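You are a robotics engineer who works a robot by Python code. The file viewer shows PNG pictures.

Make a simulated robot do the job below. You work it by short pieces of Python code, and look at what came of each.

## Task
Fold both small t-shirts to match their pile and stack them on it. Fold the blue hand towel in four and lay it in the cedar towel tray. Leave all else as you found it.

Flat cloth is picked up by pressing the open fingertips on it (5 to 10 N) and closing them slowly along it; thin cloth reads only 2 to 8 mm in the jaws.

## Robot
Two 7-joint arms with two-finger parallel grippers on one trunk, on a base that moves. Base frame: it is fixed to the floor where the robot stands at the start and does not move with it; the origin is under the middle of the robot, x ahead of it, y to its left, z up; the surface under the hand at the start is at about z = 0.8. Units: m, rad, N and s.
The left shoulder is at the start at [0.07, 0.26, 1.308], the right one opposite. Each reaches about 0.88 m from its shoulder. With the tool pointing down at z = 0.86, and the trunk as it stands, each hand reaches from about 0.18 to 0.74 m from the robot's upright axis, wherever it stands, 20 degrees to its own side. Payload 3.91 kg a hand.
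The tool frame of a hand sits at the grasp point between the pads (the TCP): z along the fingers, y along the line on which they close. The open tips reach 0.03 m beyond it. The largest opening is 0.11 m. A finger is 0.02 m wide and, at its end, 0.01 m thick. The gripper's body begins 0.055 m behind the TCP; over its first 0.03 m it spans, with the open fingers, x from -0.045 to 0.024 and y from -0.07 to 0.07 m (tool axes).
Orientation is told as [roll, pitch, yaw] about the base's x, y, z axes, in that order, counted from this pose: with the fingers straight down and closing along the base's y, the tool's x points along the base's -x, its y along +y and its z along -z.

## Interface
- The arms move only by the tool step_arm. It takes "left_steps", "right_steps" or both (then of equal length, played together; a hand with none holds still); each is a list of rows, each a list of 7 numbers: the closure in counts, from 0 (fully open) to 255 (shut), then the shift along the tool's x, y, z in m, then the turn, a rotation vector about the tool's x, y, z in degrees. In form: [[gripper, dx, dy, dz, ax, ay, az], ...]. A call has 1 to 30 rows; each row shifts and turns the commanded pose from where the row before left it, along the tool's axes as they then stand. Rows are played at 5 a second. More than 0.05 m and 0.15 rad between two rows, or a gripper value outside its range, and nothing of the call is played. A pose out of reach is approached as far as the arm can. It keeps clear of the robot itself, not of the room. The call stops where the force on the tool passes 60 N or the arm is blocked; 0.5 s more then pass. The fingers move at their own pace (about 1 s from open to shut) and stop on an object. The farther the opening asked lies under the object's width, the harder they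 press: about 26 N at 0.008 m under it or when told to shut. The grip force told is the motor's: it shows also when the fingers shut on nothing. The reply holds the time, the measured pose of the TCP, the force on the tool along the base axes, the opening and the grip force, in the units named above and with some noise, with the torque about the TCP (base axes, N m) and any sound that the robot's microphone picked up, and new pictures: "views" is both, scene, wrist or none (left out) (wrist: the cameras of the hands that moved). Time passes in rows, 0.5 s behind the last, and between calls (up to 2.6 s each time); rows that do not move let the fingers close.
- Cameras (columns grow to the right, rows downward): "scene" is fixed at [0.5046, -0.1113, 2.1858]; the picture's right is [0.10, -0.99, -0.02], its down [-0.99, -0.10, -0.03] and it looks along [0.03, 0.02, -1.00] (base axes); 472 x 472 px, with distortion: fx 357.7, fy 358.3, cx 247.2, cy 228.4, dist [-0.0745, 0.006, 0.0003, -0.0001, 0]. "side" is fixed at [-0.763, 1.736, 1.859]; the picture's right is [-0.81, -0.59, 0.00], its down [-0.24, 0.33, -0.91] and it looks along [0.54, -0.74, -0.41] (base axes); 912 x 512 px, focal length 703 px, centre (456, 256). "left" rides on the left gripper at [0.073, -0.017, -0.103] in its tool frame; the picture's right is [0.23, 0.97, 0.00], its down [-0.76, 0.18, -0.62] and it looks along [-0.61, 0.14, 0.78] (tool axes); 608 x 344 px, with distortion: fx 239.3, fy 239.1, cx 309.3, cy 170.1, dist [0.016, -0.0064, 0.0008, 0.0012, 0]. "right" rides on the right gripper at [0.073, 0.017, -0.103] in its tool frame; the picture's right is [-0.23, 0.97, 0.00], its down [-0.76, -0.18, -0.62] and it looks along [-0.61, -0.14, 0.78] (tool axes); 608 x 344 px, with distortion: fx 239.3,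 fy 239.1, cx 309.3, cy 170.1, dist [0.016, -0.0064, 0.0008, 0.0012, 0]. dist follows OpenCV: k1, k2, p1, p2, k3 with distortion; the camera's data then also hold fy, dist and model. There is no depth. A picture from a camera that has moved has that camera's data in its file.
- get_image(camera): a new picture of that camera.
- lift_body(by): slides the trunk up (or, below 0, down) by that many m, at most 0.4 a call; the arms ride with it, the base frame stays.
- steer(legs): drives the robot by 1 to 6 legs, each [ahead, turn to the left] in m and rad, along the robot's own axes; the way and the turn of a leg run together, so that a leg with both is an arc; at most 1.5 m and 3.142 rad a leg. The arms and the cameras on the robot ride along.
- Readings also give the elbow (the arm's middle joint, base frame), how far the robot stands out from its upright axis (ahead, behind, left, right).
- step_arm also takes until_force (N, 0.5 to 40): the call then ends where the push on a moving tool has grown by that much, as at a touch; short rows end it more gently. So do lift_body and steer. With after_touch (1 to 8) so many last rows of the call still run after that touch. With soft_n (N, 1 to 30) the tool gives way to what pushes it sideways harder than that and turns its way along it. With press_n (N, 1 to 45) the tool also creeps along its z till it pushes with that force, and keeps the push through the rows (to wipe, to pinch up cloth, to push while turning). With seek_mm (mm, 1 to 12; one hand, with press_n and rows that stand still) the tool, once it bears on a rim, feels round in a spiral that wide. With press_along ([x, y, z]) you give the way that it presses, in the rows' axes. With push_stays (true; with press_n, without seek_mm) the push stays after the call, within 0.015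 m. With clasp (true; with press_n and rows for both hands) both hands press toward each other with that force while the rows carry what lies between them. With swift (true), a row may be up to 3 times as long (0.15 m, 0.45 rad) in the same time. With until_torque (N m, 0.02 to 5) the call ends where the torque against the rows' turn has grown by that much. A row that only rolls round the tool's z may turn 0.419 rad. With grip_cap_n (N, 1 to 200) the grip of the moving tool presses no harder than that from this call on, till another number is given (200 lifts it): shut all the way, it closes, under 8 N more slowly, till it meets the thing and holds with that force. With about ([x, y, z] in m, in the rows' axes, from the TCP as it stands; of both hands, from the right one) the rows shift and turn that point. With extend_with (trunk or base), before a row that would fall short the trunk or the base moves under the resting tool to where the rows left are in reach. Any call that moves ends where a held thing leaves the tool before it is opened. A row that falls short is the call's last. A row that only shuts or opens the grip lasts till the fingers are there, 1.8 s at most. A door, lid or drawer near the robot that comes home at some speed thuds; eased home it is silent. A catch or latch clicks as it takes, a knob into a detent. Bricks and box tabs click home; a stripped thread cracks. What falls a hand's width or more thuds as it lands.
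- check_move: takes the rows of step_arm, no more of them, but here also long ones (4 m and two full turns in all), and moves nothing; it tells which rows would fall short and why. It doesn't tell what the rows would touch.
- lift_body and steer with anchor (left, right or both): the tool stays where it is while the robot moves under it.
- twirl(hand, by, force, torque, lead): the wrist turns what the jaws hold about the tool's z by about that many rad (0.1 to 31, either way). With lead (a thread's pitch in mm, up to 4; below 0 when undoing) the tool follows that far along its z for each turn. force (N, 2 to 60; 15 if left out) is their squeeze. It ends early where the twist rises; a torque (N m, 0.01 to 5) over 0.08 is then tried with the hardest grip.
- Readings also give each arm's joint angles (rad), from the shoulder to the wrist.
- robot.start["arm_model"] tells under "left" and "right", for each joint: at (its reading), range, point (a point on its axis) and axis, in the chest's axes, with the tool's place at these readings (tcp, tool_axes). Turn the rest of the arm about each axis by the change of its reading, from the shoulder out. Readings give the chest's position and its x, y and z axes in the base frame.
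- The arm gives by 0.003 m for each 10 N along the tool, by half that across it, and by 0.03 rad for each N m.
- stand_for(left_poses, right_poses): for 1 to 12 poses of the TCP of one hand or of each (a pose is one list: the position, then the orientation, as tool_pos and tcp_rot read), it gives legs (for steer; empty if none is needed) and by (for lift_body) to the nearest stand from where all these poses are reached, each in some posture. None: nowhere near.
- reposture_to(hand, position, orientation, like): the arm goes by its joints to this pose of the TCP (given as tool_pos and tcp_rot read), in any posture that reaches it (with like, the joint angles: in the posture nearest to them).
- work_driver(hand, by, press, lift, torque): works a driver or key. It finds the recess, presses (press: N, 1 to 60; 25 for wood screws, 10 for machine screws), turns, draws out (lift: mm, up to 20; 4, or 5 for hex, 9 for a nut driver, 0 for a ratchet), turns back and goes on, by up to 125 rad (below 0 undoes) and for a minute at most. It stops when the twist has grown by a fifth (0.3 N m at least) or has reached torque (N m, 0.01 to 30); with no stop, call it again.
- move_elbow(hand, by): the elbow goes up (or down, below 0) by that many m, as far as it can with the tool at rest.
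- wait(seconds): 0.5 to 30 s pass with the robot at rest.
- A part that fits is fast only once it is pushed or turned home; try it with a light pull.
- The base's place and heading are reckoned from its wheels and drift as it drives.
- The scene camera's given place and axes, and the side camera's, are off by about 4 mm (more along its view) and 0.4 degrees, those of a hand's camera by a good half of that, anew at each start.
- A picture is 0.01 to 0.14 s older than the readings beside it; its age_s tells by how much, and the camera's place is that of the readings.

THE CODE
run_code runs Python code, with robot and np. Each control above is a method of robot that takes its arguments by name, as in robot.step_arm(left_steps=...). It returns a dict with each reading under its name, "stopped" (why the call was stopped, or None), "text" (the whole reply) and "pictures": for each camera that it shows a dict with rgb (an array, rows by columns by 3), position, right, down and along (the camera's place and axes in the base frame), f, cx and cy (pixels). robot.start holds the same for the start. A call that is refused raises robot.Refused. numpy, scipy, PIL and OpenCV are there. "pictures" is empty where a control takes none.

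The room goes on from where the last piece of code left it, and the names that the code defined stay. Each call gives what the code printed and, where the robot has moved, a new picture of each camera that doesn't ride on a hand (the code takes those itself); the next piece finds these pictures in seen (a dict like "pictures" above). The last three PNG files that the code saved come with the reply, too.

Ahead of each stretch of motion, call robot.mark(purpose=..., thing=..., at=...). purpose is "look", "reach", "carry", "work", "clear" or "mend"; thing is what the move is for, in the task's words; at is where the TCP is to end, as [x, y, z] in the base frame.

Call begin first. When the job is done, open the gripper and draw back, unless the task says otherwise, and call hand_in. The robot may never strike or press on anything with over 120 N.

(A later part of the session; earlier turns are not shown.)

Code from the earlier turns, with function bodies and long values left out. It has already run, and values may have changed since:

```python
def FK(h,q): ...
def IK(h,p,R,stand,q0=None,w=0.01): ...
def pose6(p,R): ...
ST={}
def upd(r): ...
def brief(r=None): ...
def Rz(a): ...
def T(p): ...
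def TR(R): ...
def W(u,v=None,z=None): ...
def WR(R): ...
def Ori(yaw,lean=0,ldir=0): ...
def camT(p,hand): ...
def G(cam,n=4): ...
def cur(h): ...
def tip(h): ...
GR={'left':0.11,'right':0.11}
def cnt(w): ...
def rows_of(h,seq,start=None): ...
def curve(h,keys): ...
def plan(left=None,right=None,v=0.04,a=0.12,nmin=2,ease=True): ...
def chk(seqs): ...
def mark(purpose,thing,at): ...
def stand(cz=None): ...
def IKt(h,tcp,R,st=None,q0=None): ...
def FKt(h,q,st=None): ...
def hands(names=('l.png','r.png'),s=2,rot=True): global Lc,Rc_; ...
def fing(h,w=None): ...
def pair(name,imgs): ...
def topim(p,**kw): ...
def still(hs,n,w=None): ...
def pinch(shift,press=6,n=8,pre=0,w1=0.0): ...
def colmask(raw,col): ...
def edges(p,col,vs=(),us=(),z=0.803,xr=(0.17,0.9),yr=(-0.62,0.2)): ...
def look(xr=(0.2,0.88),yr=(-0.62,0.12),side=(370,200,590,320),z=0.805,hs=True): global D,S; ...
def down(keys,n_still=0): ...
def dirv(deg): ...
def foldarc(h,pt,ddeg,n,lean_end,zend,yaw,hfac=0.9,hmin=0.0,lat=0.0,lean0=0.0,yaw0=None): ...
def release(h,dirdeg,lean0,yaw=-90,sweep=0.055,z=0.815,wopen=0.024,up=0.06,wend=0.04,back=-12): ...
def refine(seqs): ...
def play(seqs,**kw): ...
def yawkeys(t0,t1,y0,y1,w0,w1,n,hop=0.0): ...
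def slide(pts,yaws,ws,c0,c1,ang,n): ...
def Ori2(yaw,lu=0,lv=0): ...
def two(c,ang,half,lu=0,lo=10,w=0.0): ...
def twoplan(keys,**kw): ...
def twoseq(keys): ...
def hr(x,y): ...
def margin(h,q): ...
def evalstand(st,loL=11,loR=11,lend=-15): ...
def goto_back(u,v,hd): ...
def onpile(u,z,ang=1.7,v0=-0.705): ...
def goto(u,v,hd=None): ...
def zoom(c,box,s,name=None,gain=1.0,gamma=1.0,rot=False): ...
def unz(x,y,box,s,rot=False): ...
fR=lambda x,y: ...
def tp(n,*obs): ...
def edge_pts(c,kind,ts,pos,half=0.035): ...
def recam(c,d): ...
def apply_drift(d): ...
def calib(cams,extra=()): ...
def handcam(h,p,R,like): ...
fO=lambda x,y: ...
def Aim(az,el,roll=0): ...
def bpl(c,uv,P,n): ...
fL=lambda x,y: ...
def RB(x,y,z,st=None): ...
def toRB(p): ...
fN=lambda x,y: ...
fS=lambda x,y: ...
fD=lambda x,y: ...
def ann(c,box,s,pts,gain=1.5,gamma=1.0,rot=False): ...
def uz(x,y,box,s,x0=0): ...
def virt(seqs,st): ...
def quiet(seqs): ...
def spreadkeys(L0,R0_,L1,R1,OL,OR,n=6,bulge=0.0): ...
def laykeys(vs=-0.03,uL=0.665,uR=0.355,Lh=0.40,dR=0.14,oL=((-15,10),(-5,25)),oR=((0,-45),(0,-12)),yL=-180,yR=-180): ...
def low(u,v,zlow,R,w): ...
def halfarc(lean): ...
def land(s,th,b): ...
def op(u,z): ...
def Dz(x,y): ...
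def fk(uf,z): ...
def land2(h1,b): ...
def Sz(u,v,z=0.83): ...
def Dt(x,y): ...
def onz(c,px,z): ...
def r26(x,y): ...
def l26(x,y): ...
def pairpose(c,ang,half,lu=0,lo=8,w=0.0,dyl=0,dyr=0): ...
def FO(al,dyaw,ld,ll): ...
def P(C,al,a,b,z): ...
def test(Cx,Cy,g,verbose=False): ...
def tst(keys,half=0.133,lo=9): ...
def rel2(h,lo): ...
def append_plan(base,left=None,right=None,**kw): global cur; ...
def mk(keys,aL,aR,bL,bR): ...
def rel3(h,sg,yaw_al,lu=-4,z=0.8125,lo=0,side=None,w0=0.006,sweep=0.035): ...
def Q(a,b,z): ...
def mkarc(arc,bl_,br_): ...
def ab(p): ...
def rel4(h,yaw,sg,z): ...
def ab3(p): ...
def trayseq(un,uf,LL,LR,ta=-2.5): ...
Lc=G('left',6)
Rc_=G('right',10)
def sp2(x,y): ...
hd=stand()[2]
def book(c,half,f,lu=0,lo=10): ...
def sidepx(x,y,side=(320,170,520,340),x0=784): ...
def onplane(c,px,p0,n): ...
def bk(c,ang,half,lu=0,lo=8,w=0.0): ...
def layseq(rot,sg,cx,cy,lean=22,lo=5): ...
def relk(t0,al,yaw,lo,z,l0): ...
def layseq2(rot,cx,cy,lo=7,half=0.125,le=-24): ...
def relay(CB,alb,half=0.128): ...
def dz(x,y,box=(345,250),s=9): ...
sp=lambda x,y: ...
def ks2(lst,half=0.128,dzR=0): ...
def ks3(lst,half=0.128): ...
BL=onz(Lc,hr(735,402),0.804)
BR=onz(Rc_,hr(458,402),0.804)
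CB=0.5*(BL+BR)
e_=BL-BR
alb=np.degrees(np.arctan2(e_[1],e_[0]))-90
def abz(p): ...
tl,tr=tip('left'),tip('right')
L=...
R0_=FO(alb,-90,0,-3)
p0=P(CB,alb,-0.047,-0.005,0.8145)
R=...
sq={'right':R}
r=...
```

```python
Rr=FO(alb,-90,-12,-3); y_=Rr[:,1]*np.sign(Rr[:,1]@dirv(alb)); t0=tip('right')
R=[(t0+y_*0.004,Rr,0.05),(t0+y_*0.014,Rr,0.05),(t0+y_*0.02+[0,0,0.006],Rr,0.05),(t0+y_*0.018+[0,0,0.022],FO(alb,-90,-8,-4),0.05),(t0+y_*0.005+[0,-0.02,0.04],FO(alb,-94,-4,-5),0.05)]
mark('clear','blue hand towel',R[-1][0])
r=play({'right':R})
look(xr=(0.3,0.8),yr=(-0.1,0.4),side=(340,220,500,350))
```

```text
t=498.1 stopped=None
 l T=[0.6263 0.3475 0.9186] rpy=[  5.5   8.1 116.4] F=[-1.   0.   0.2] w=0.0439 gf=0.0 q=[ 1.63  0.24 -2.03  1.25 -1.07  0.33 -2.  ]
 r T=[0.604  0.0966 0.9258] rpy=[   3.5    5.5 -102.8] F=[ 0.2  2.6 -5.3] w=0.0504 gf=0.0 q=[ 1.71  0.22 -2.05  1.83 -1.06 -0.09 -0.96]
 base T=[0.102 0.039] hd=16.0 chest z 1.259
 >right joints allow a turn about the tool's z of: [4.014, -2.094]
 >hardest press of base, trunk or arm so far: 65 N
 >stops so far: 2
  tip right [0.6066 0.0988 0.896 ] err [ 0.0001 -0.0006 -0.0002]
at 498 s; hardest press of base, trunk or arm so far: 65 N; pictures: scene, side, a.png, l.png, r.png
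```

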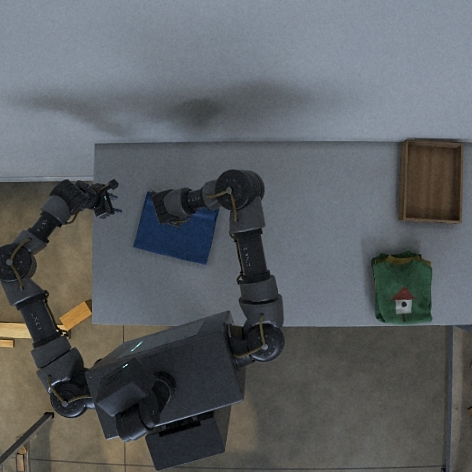

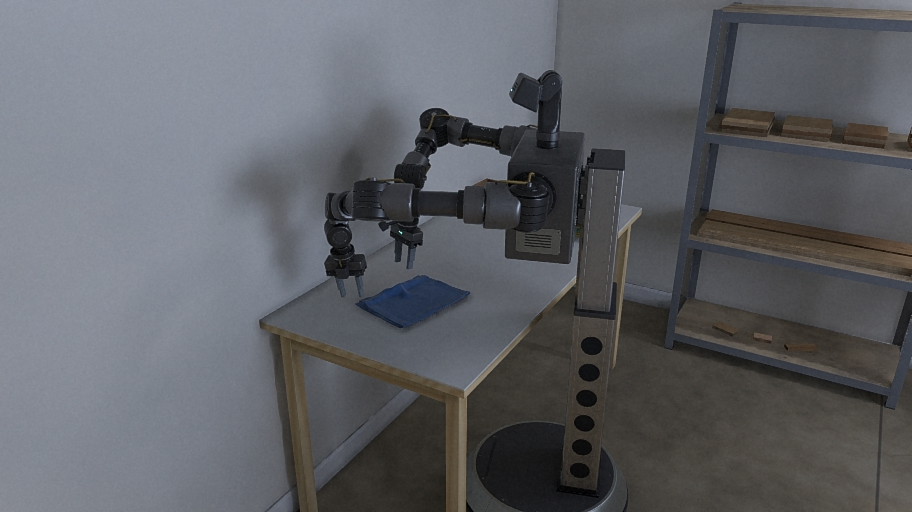

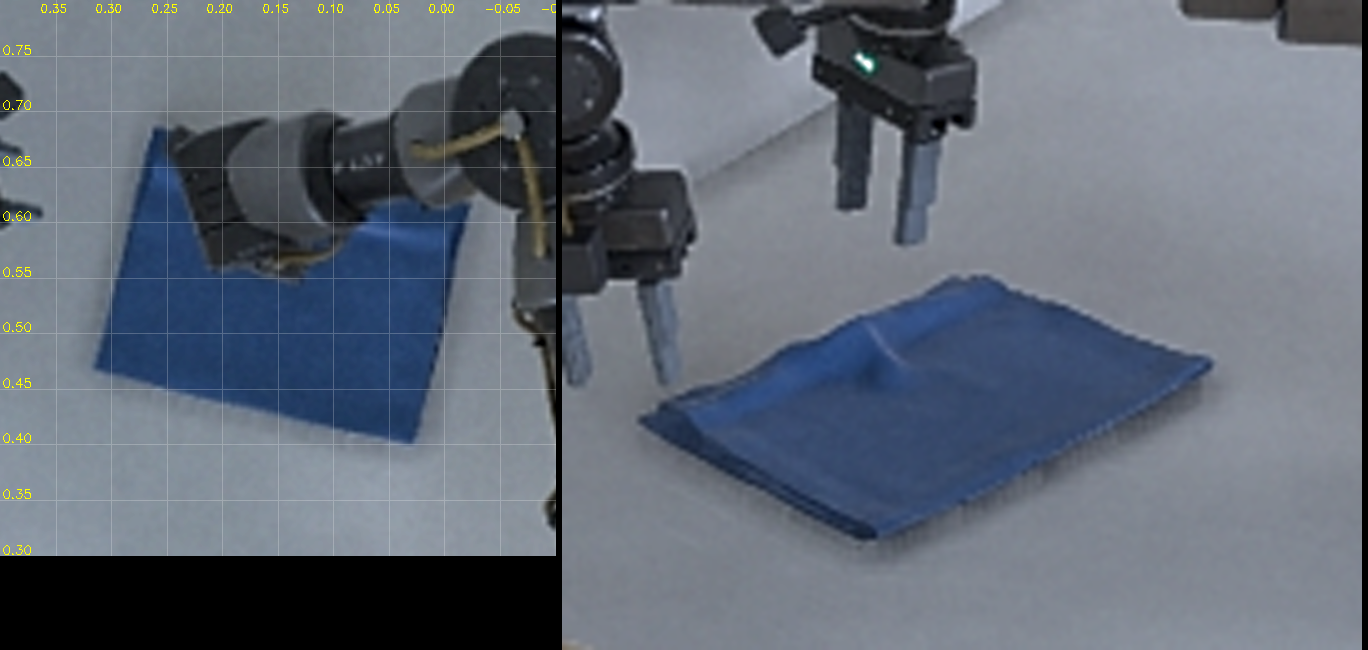

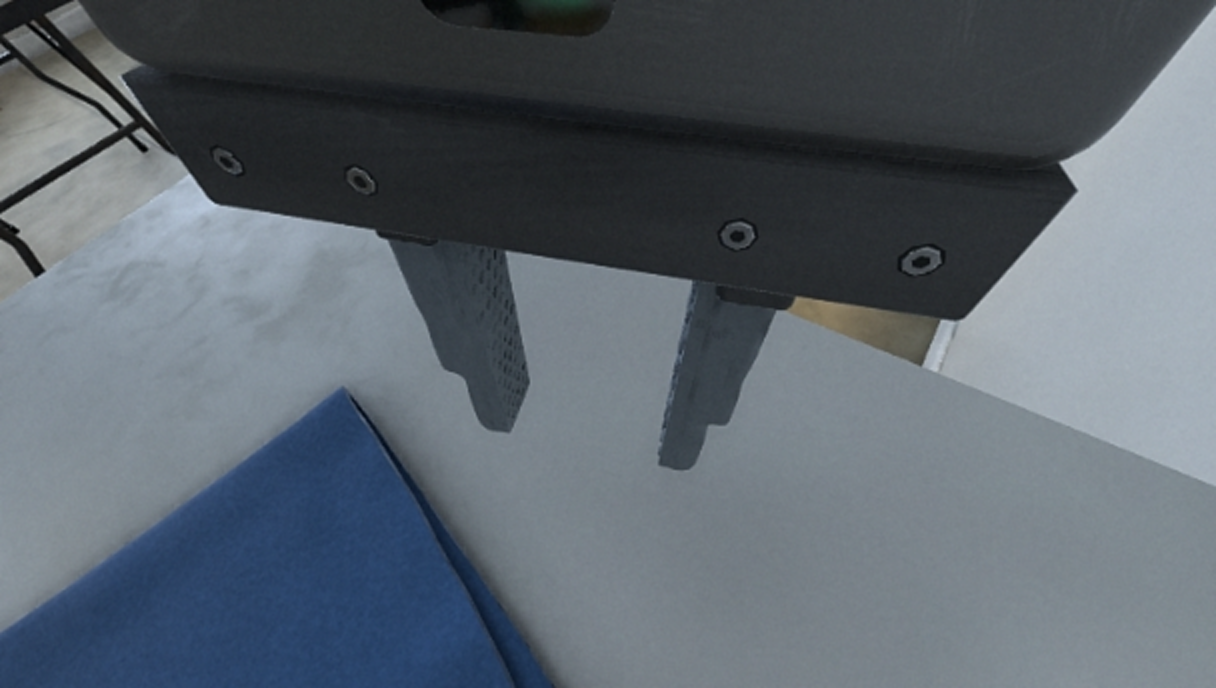

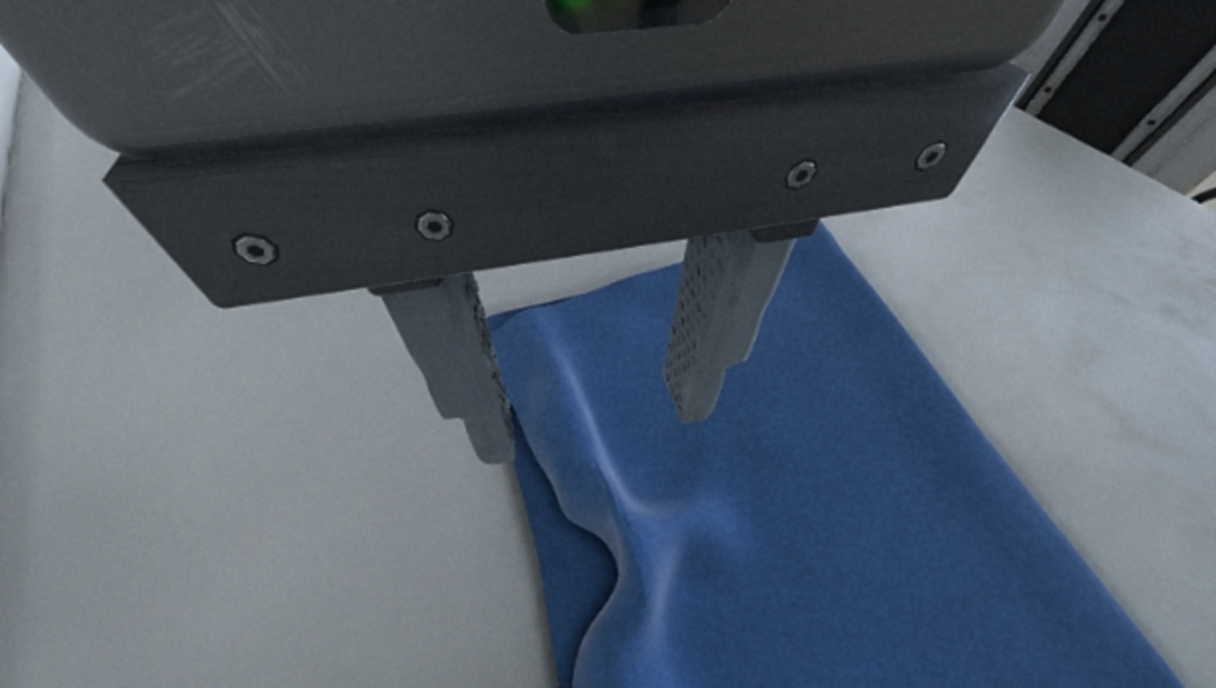

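```python
C0=P(CB,alb,-0.11,0,0); print(C0,toRB(C0))
def slide2(C0,al0,C1,al1,n=12,z=0.812,w=0.05,A=0.066,B=0.08):
    out={'left':[],'right':[]}
    for i in range(0,n+1):
        s=i/n; s=0.5*s+0.5*(3*s*s-2*s**3); C=C0*(1-s)+C1*s; al=al0+(al1-al0)*s
        out['left'].append((P(C,al,-A,B,z),FO(al,-180,-7,0),w)); out['right'].append((P(C,al,A,-B,z),FO(al,-180,7,0),w))
    return out
def fold2(C,al,yl,hw=0.088):
    ks={'left':[],'right':[]}
    for s,z,lu,lo in ((-0.128,0.84,6.5,3),(-0.135,0.798,6.5,3),(-0.108,0.826,3,4),(-0.055,0.88,-3,6),(0.036,0.892,-17,8),(0.094,0.849,-28,8),(0.105,0.831,-30,8),(0.125,0.828,-10,7),(0.16,0.826,7,7)):
        ks['left'].append((P(C,al,-s,hw,z),FO(al,yl,lu,lo),0.0)); ks['right'].append((P(C,al,-s,-hw,z),FO(al,-270,lu,-lo),0.0))
    return ks
for cx in (0.45,0.465,0.48):
    C1=RB(cx,-0.01,0); sl=slide2(C0,alb,C1,hd-89,n=4)
    for yl in (-270,-90):
        f=fold2(C1,hd+1,yl)
        mid={'left':[(P(C1,hd,0.1,0.1,0.86),FO(hd,-180 if yl==-90 else -270,0,8),0.04)],'right':[(P(C1,hd,0.03,-0.09,0.86),FO(hd,-270,0,-8),0.04)]}
        print(cx,yl,quiet({h:[(sl[h][0][0]+[0,0,0.05],)+sl[h][0][1:]]+sl[h]+mid[h]+f[h] for h in sl})[:400])
```

```text
[0.544438   0.14005024 0.        ] [ 0.45226467 -0.03497661  0.        ]
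0.45 -270 left hand would fall short: row 14 (row 14: joint 2, 5 at its end (1 is at the shoulder); short by 0.01 m and 0.017 rad; another posture of the arm reaches the last pose; with extend_with the robot looks for a place from which the rows are in reach)
right hand would fall short: row 14 (row 14: joint 3, 5, 7 at its end (1 is at the shoulder); short by 0.012 m and 0.017 rad; another posture of the a
0.45 -90 left hand would fall short: row 14 (row 14: joint 2, 5, 7 at its end (1 is at the shoulder); short by 0.012 m and 0.017 rad; another posture of the arm reaches the last pose; with extend_with the robot looks for a place from which the rows are in reach)
right hand would fall short: row 14 (row 14: joint 3, 5, 7 at its end (1 is at the shoulder); short by 0.012 m and 0.017 rad; another posture of t
0.465 -270 every row is in reach
0.465 -90 every row is in reach
0.48 -270 every row is in reach
0.48 -90 every row is in reach
at 498 s; hardest press of base, trunk or arm so far: 65 N; pictures: scene, side
```

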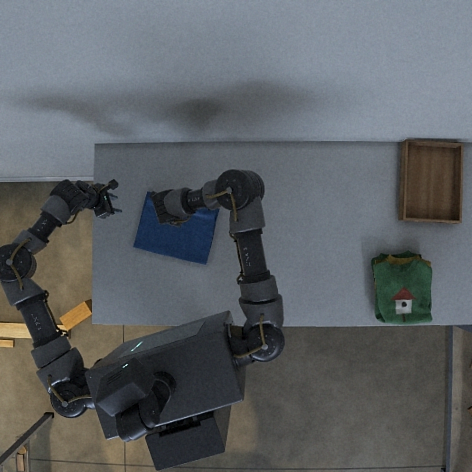

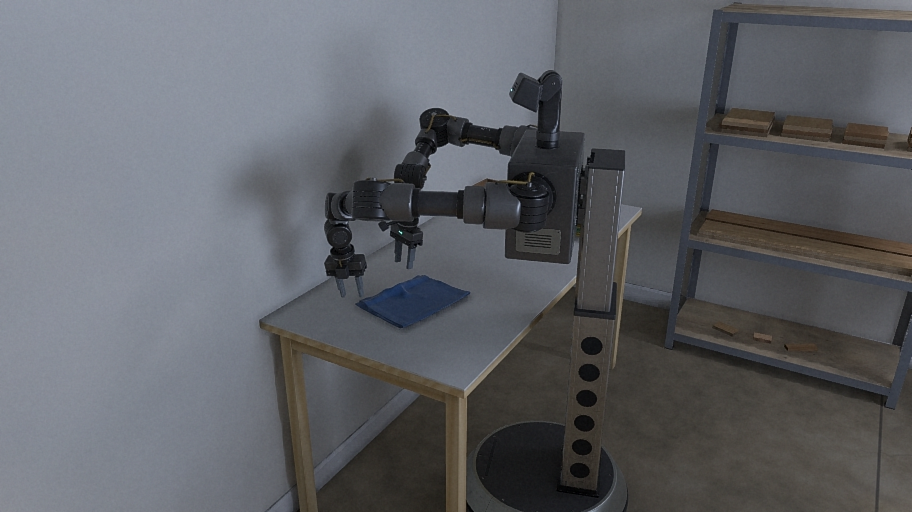

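```python
C1=RB(0.47,-0.01,0)
sl=slide2(C0,alb,C1,hd-89,n=12,z=0.814,A=0.064)
L=[(P(C0,alb,-0.02,0.14,0.875),FO(alb,-205,-4,6),0.05),(sl['left'][0][0]+[0,0,0.025],sl['left'][0][1],0.05),sl['left'][0]]
R=[(P(C0,alb,0.064,-0.06,0.88),FO(alb,-140,3,-4),0.05),(sl['right'][0][0]+[0,0,0.025],sl['right'][0][1],0.05),sl['right'][0]]
sq=plan(left=L,right=R,v=0.035,a=0.14)
r=chk(sq)
if r['text'].startswith('every'):
    mark('reach','blue hand towel',R[-1][0])
    r=play(sq)
    print(ST['left_elbow'],ST['right_elbow'])
    print(quiet({h:sl[h][1:] for h in sl}))
    hands()
```

```text
14 rows; check: every row is in reach
t=501.8 stopped=None
 l T=[0.4973 0.2335 0.8438] rpy=[  0.3   7.  170.9] F=[-1.5  0.1  0.7] w=0.0500 gf=0.1 q=[ 1.39  0.19 -1.89  1.84 -1.21 -0.37 -0.49]
 r T=[0.5918 0.0464 0.8443] rpy=[ 1.000e-01 -6.900e+00  1.704e+02] F=[ 0.7  2.7 -6.9] w=0.0502 gf=0.1 q=[ 1.46  0.35 -1.95  1.68 -1.13 -0.04  0.3 ]
 base T=[0.102 0.039] hd=16.0 chest z 1.258
 >left joints allow a turn about the tool's z of: [2.618, -3.491]
 >right joints allow a turn about the tool's z of: [2.793, -3.491]
 >hardest press of base, trunk or arm so far: 65 N
 >stops so far: 2
  tip left [0.5008 0.2325 0.814 ] err [-0.0001 -0.0003  0.    ]
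  tip right [0.5883 0.0472 0.8145] err [ 0.0003 -0.0001  0.0005]
[0.407, 0.496, 1.182] [0.647, -0.125, 1.205]
every row is in reach
at 502 s; hardest press of base, trunk or arm so far: 65 N; pictures: scene, side, l.png, r.png
```

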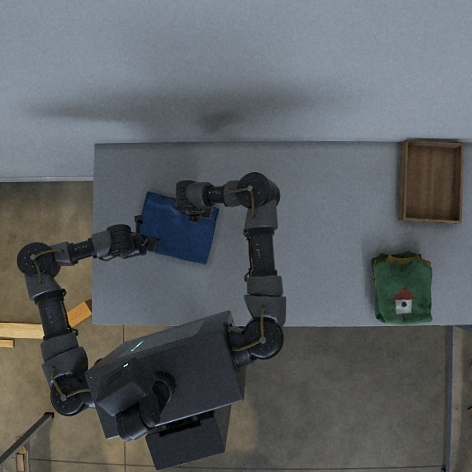

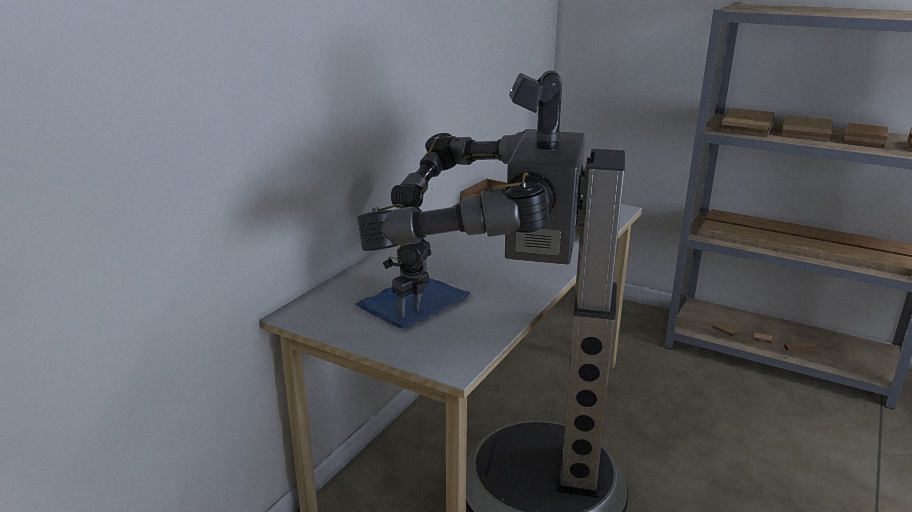

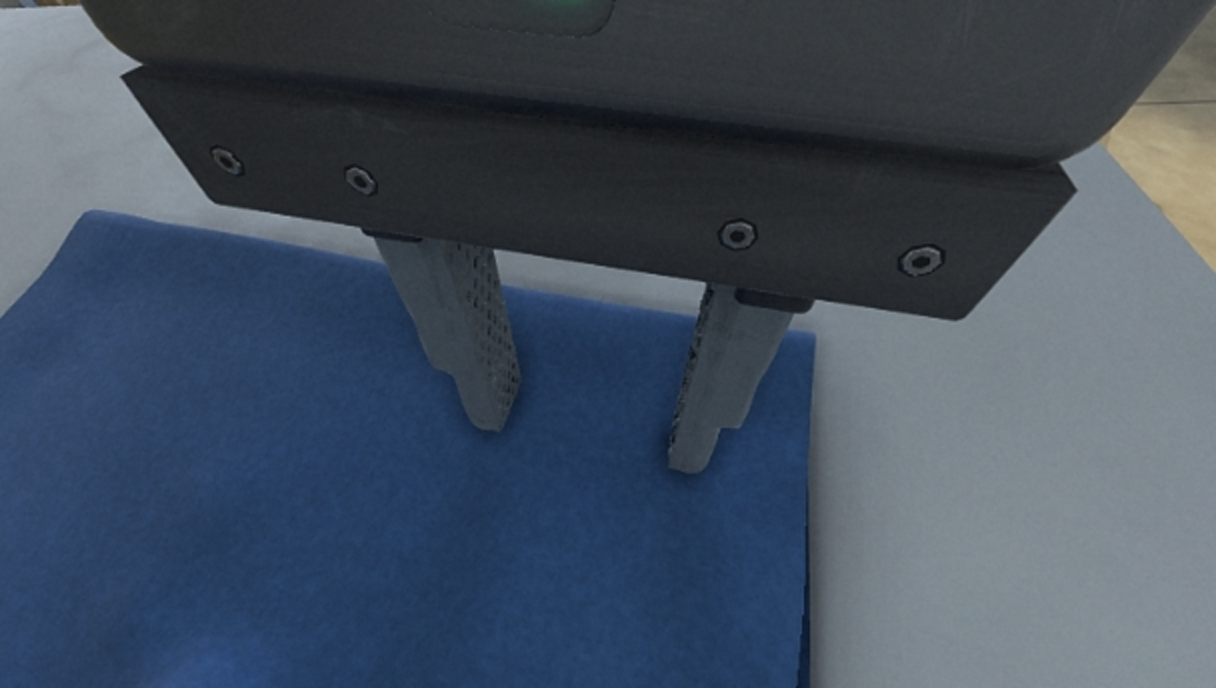

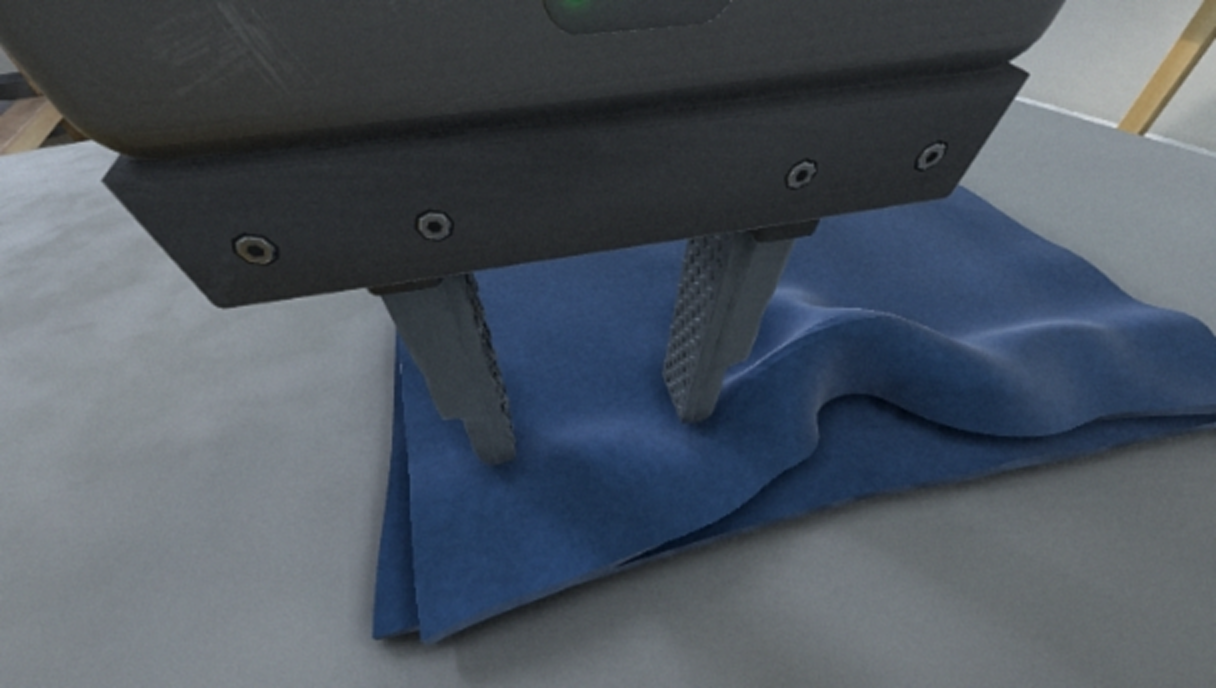

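```python
mark('work','blue hand towel',sl['right'][-1][0])
kw={h+'_steps':[[cnt(0.05),0,0,0,0,0,0]]*3+rows_of(h,sl[h][1:]) for h in sl}
r=upd(robot.step_arm(press_n=2.5,**kw)); brief(r); print(tip('left'),tip('right'),sl['left'][-1][0],sl['right'][-1][0])
look(xr=(0.3,0.8),yr=(-0.1,0.4),side=(340,220,500,350))
```

```text
t=505.3 stopped=None
 l T=[0.6085 0.2586 0.8398] rpy=[1.000e-01 6.900e+00 1.127e+02] F=[-1.2  0.2  1.1] w=0.0500 gf=0.0 q=[ 1.48  0.1  -2.03  1.32 -0.98  0.06 -1.87]
 r T=[0.4972 0.0804 0.8371] rpy=[-1.000e-01 -6.700e+00  1.129e+02] F=[2.  0.4 2.1] w=0.0502 gf=0.0 q=[ 1.3   0.29 -1.82  1.96 -1.24 -0.36  1.6 ]
 base T=[0.102 0.039] hd=16.0 chest z 1.258
 >left joints allow a turn about the tool's z of: [1.396, -5.061]
 >right joints allow a turn about the tool's z of: [1.396, -4.712]
 >hardest press of base, trunk or arm so far: 65 N
 >stops so far: 2
[0.60958059 0.25521829 0.8100158 ] [0.49615803 0.0836967  0.80730516] [0.60976718 0.25507343 0.814     ] [0.49810229 0.08327427 0.814     ]
at 505 s; hardest press of base, trunk or arm so far: 65 N; pictures: scene, side, a.png, l.png, r.png
```

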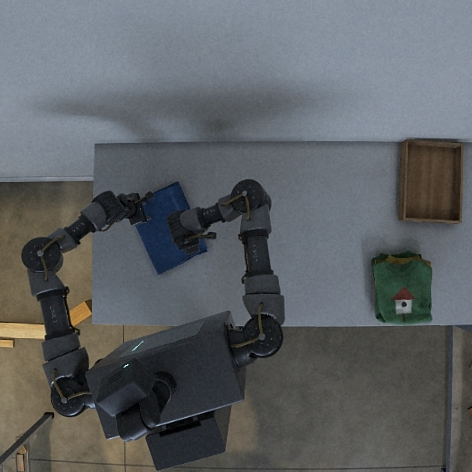

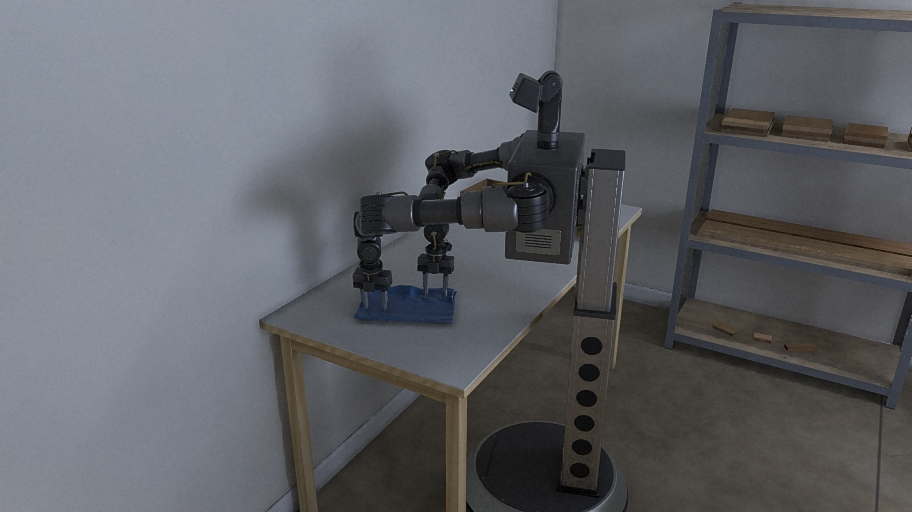

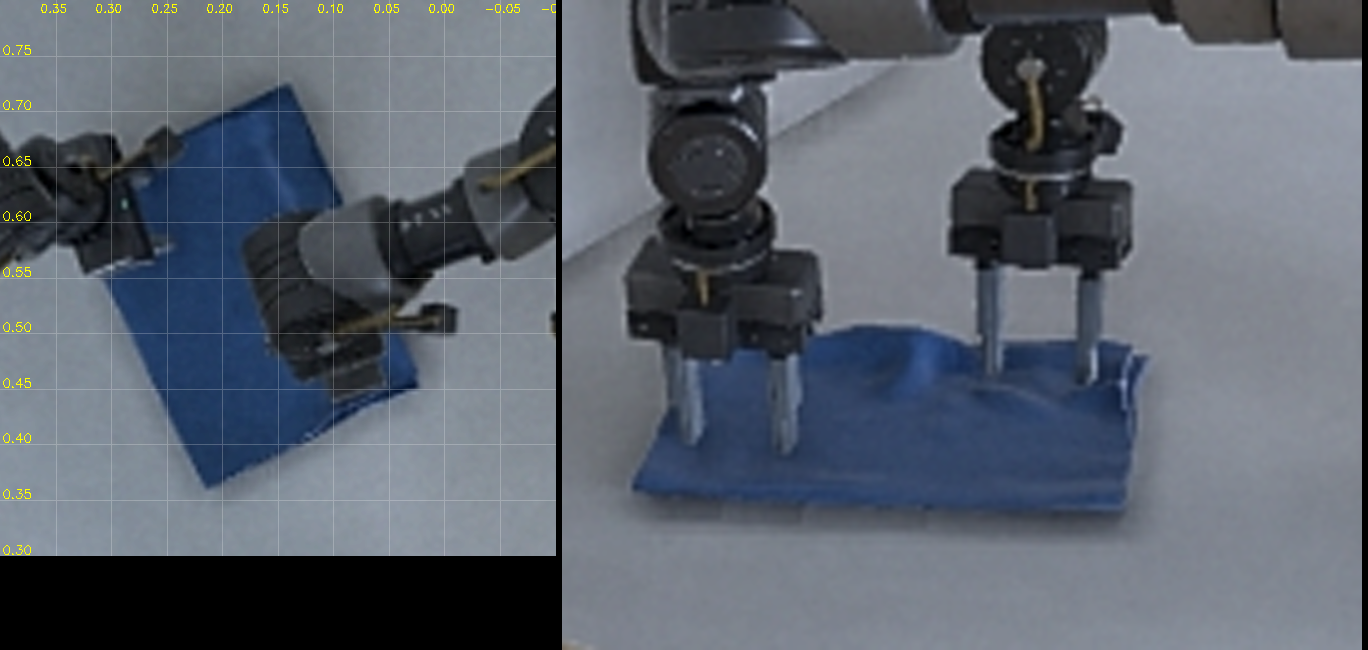

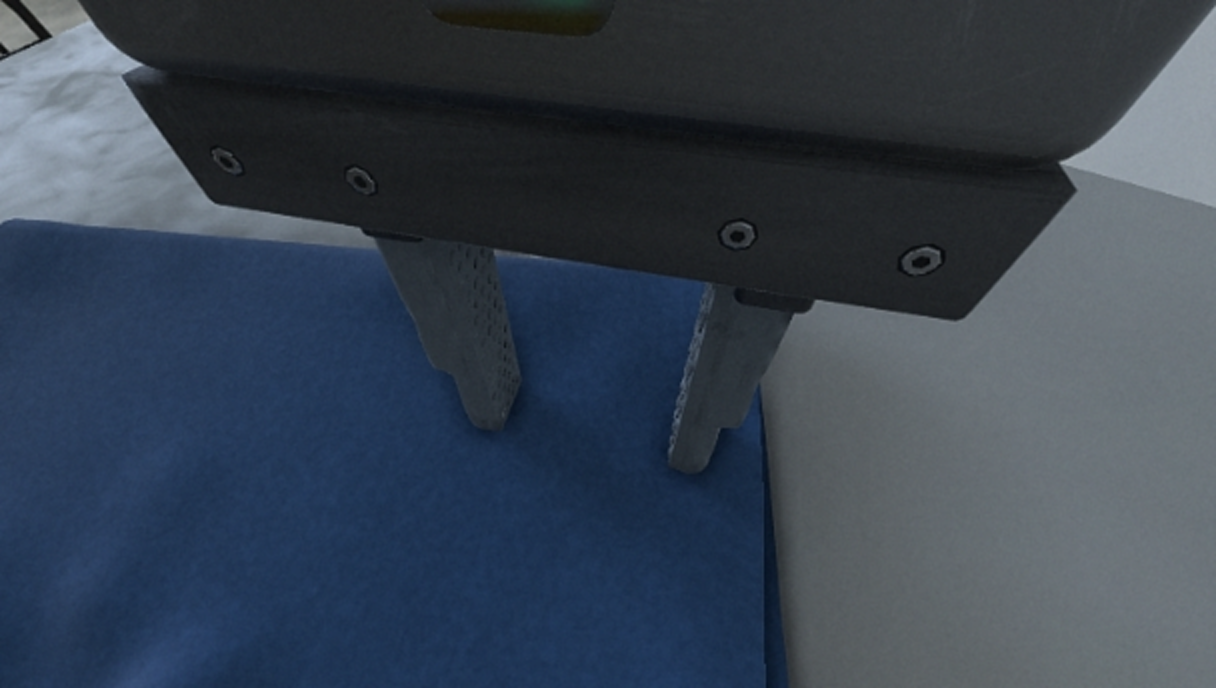

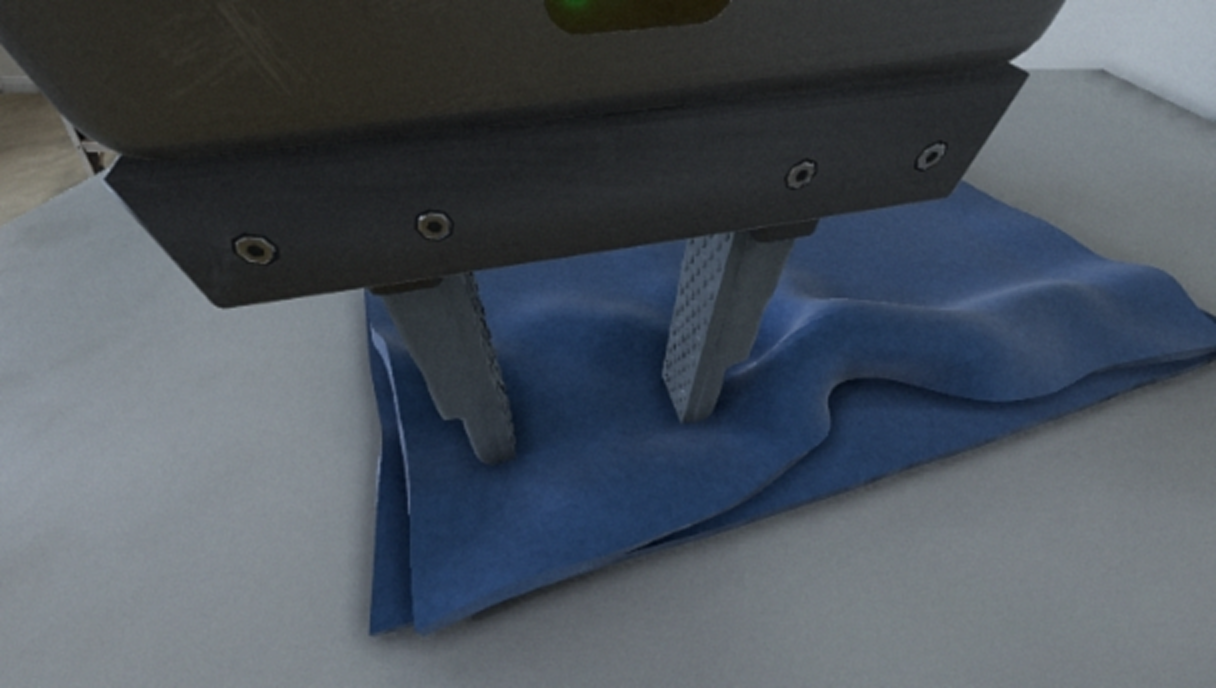

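```python
def trayseq2(un,uf,LL,LR,yl,ta=-2.5):
    L=[];R=[]; e=dirv(ta)
    for v,z,f in((-0.66,1.0,0.5),(-0.68,0.96,0.6),(-0.76,0.905,0.8),(-0.87,0.845,1),(-0.90,0.84,1),(-0.89,0.93,0.9)):
        c=np.array([0.72,v,z])
        L.append((c+e*(uf-0.72),Ori2(yl+ta,LL[0]*f,LL[1]*f),0)); R.append((c+e*(un-0.72),Ori2(-360+ta,LR[0],LR[1]*f),0))
    return {'left':L,'right':R}
def pre(yl):
    # from here to a lifted lateral pair, then half turned
    c=RB(0.5,0,1.0); out={'left':[],'right':[]}
    out['left'].append((tip('left')+[0,0,0.1],FO(hd,-270 if yl==-360 else -180,0,10),0)); out['right'].append((tip('right')+[0,0,0.1],FO(hd,-270,0,-10),0))
    for ang in (hd,hd-35):
        l=dirv(ang+90)
        out['left'].append((c+l*0.08,FO(ang,yl+90,0,11),0)); out['right'].append((c-l*0.08,FO(ang,-270,0,-11),0))
    return out
for yl in (-360,-180):
  for st in ((0.15,-0.64,-21),(0.17,-0.70,-12),(0.18,-0.74,-5)):
    for LL,LR in (((-4,20),(-14,-18)),((0,8),(-16,-8))):
        v_=virt(trayseq2(0.635,0.80,LL,LR,yl),st); p_=pre(yl)
        print(yl,st,LL,LR,quiet({h:p_[h]+v_[h] for h in v_})[:330].replace('\n',' || '))
```

```text
-360 (0.15, -0.64, -21) (-4, 20) (-14, -18) left hand would fall short: row 4, 5 (row 4: joint 3, 7 at its end (1 is at the shoulder); short by 0.009 m and 0.035 rad; another posture of the arm reaches the last pose; with extend_with the robot looks for a place from which the rows are in reach)
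-360 (0.15, -0.64, -21) (0, 8) (-16, -8) left hand would fall short: row 4, 5, 6, 7, 8, 9 (row 4: joint 3, 7 at its end (1 is at the shoulder); short by 0.012 m and 0.052 rad; another posture of the arm reaches the last pose; with extend_with the robot looks for a place from which the rows are in reach)
-360 (0.17, -0.7, -12) (-4, 20) (-14, -18) left hand would fall short: row 4, 5, 6 (row 4: joint 3, 7 at its end (1 is at the shoulder); short by 0.012 m and 0.087 rad; another posture of the arm reaches the last pose; with extend_with the robot looks for a place from which the rows are in reach) || right hand would fall short: row 4, 5, 6 (row 4: joint 5, 7 at its end (1 i
-360 (0.17, -0.7, -12) (0, 8) (-16, -8) left hand would fall short: row 4, 5, 6, 7, 8, 9 (row 4: joint 3, 7 at its end (1 is at the shoulder); short by 0.014 m and 0.105 rad; another posture of the arm reaches the last pose; with extend_with the robot looks for a place from which the rows are in reach) || right hand would fall short: row 4, 5, 6, 7 (row 4: joint 5, 7 at 
-360 (0.18, -0.74, -5) (-4, 20) (-14, -18) left hand would fall short: row 4, 5, 6, 7 (row 4: joint 3, 7 at its end (1 is at the shoulder); short by 0.014 m and 0.14 rad; another posture of the arm reaches the last pose; with extend_with the robot looks for a place from which the rows are in reach) || right hand would fall short: row 4, 5, 6, 7 (row 4: joint 5, 7 at its end
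-360 (0.18, -0.74, -5) (0, 8) (-16, -8) left hand would fall short: row 4, 5, 6, 7, 8, 9 (row 4: joint 3, 7 at its end (1 is at the shoulder); short by 0.015 m and 0.157 rad; no clear posture reaches the last pose from here; it does with the base 0.1 m ahead and 0.0 to the left and the trunk moved by -0.15; it does with the tool turned by [-0.244, -0.105, 0.0] rad abo
-180 (0.15, -0.64, -21) (-4, 20) (-14, -18) every row is in reach
-180 (0.15, -0.64, -21) (0, 8) (-16, -8) left hand would fall short: row 7, 8, 9 (row 7: joint 3 at its end (1 is at the shoulder); short by 0.01 m and 0.0 rad; another posture of the arm reaches the last pose; with extend_with the robot looks for a place from which the rows are in reach)
-180 (0.17, -0.7, -12) (-4, 20) (-14, -18) right hand would fall short: row 4, 5, 6 (row 4: joint 5, 7 at its end (1 is at the shoulder); short by 0.056 m and 0.227 rad; another posture of the arm reaches the last pose; with extend_with the robot looks for a place from which the rows are in reach)
-180 (0.17, -0.7, -12) (0, 8) (-16, -8) left hand would fall short: row 8, 9 (row 8: joint 2, 3 at its end (1 is at the shoulder); short by 0.025 m and 0.0 rad; another posture of the arm reaches the last pose; with extend_with the robot looks for a place from which the rows are in reach) || right hand would fall short: row 4, 5, 6, 7 (row 4: joint 5, 7 at its end (1 is 
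-180 (0.18, -0.74, -5) (-4, 20) (-14, -18) right hand would fall short: row 4, 5, 6, 7 (row 4: joint 5, 7 at its end (1 is at the shoulder); short by 0.076 m and 0.367 rad; another posture of the arm reaches the last pose; with extend_with the robot looks for a place from which the rows are in reach)
-180 (0.18, -0.74, -5) (0, 8) (-16, -8) left hand would fall short: row 7, 8, 9 (row 7: the arm would meet the other arm; short by 0.027 m and 0.0 rad; no clear posture reaches the last pose from here; it does with the base 0.1 m ahead and 0.0 to the left; it does with the tool turned by [0.105, -0.244, 0.035] rad about the base axes; with extend_with the robot looks
at 505 s; hardest press of base, trunk or arm so far: 65 N; pictures: scene, side
```

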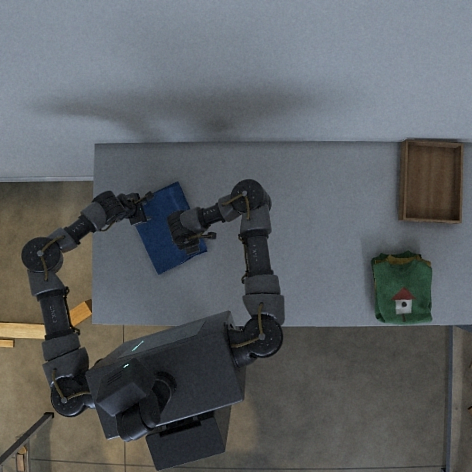

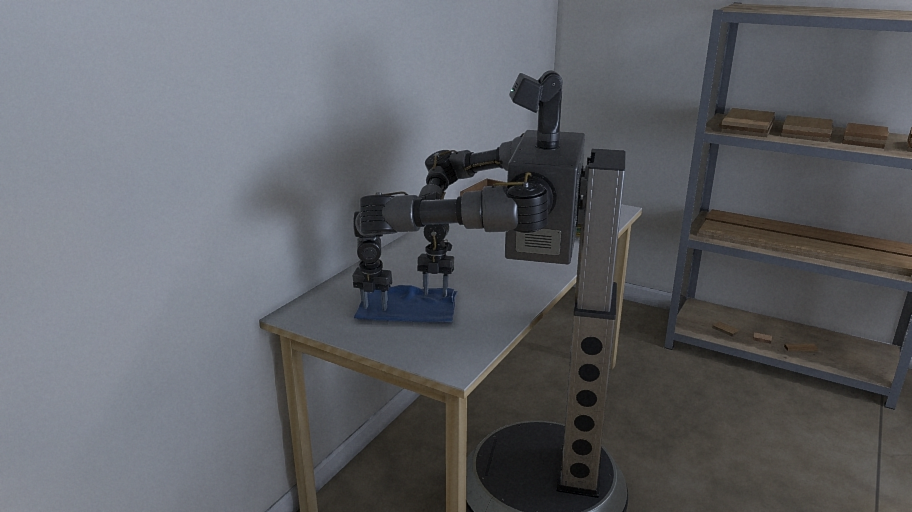

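```python
a2=24.0; d2=dirv(a2); l2=dirv(a2+90); C2=np.array([0.542,0.178,0])
hl=(P(C2,a2,0.125,0.088,0.85),FO(a2,-270,4,4),0.044); hr_=(P(C2,a2,0.125,-0.085,0.85),FO(a2,-270,4,-4),0.044)
tl,tr=tip('left'),tip('right')
L=[(tl+[0,0,0.02],cur('left')[1],0.05),(0.5*(tl+hl[0])+[0,0,0.022],FO(a2-3,-270,2,6),0.046),hl]
R=[(tr+[0,0,0.03],cur('right')[1],0.05),(0.5*(tr+hr_[0])+[0,0,0.035],FO(a2-3,-270,2,-6),0.046),hr_]
sq=plan(left=L,right=R,v=0.04)
f=fold2(C2,a2,-270)
print(quiet({h:sq[h]+f[h] for h in sq})[:600])
r=chk(sq)
if r['text'].startswith('every'):
    mark('reach','blue hand towel',hr_[0])
    r=play(sq)
    look(xr=(0.3,0.8),yr=(-0.1,0.4),side=(340,220,500,350))
```

```text
left hand would fall short: row 15 (row 15: joint 2, 5 at its end (1 is at the shoulder); short by 0.012 m and 0.017 rad; another posture of the arm reaches the last pose; with extend_with the robot looks for a place from which the rows are in reach)
8 rows; check: every row is in reach
t=507.5 stopped=None
 l T=[0.6217 0.3115 0.8801] rpy=[  3.9   4.2 118.5] F=[-0.8  0.   0.2] w=0.0439 gf=0.0 q=[ 1.56  0.14 -2.03  1.24 -1.08  0.22 -1.89]
 r T=[0.6943 0.1504 0.8766] rpy=[  4.2  -4.3 118.4] F=[ 0.4  1.9 -5.2] w=0.0443 gf=0.0 q=[ 1.49  0.01 -1.95  0.95 -1.2   0.26  0.86]
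 base T=[0.102 0.039] hd=16.0 chest z 1.261
 >left joints allow a turn about the tool's z of: [1.396, -5.061]
 >right joints allow a turn about the tool's z of: [2.269, -4.189]
 >hardest press of base, trunk or arm so far: 65 N
 >stops so far: 2
  tip left [0.6207 0.3087 0.8502] err [ 0.0003 -0.0006  0.0002]
  tip right [0.6913 0.1515 0.8468] err [ 0.0006  0.0003 -0.0032]
at 507 s; hardest press of base, trunk or arm so far: 65 N; pictures: scene, side, a.png, l.png, r.png
```

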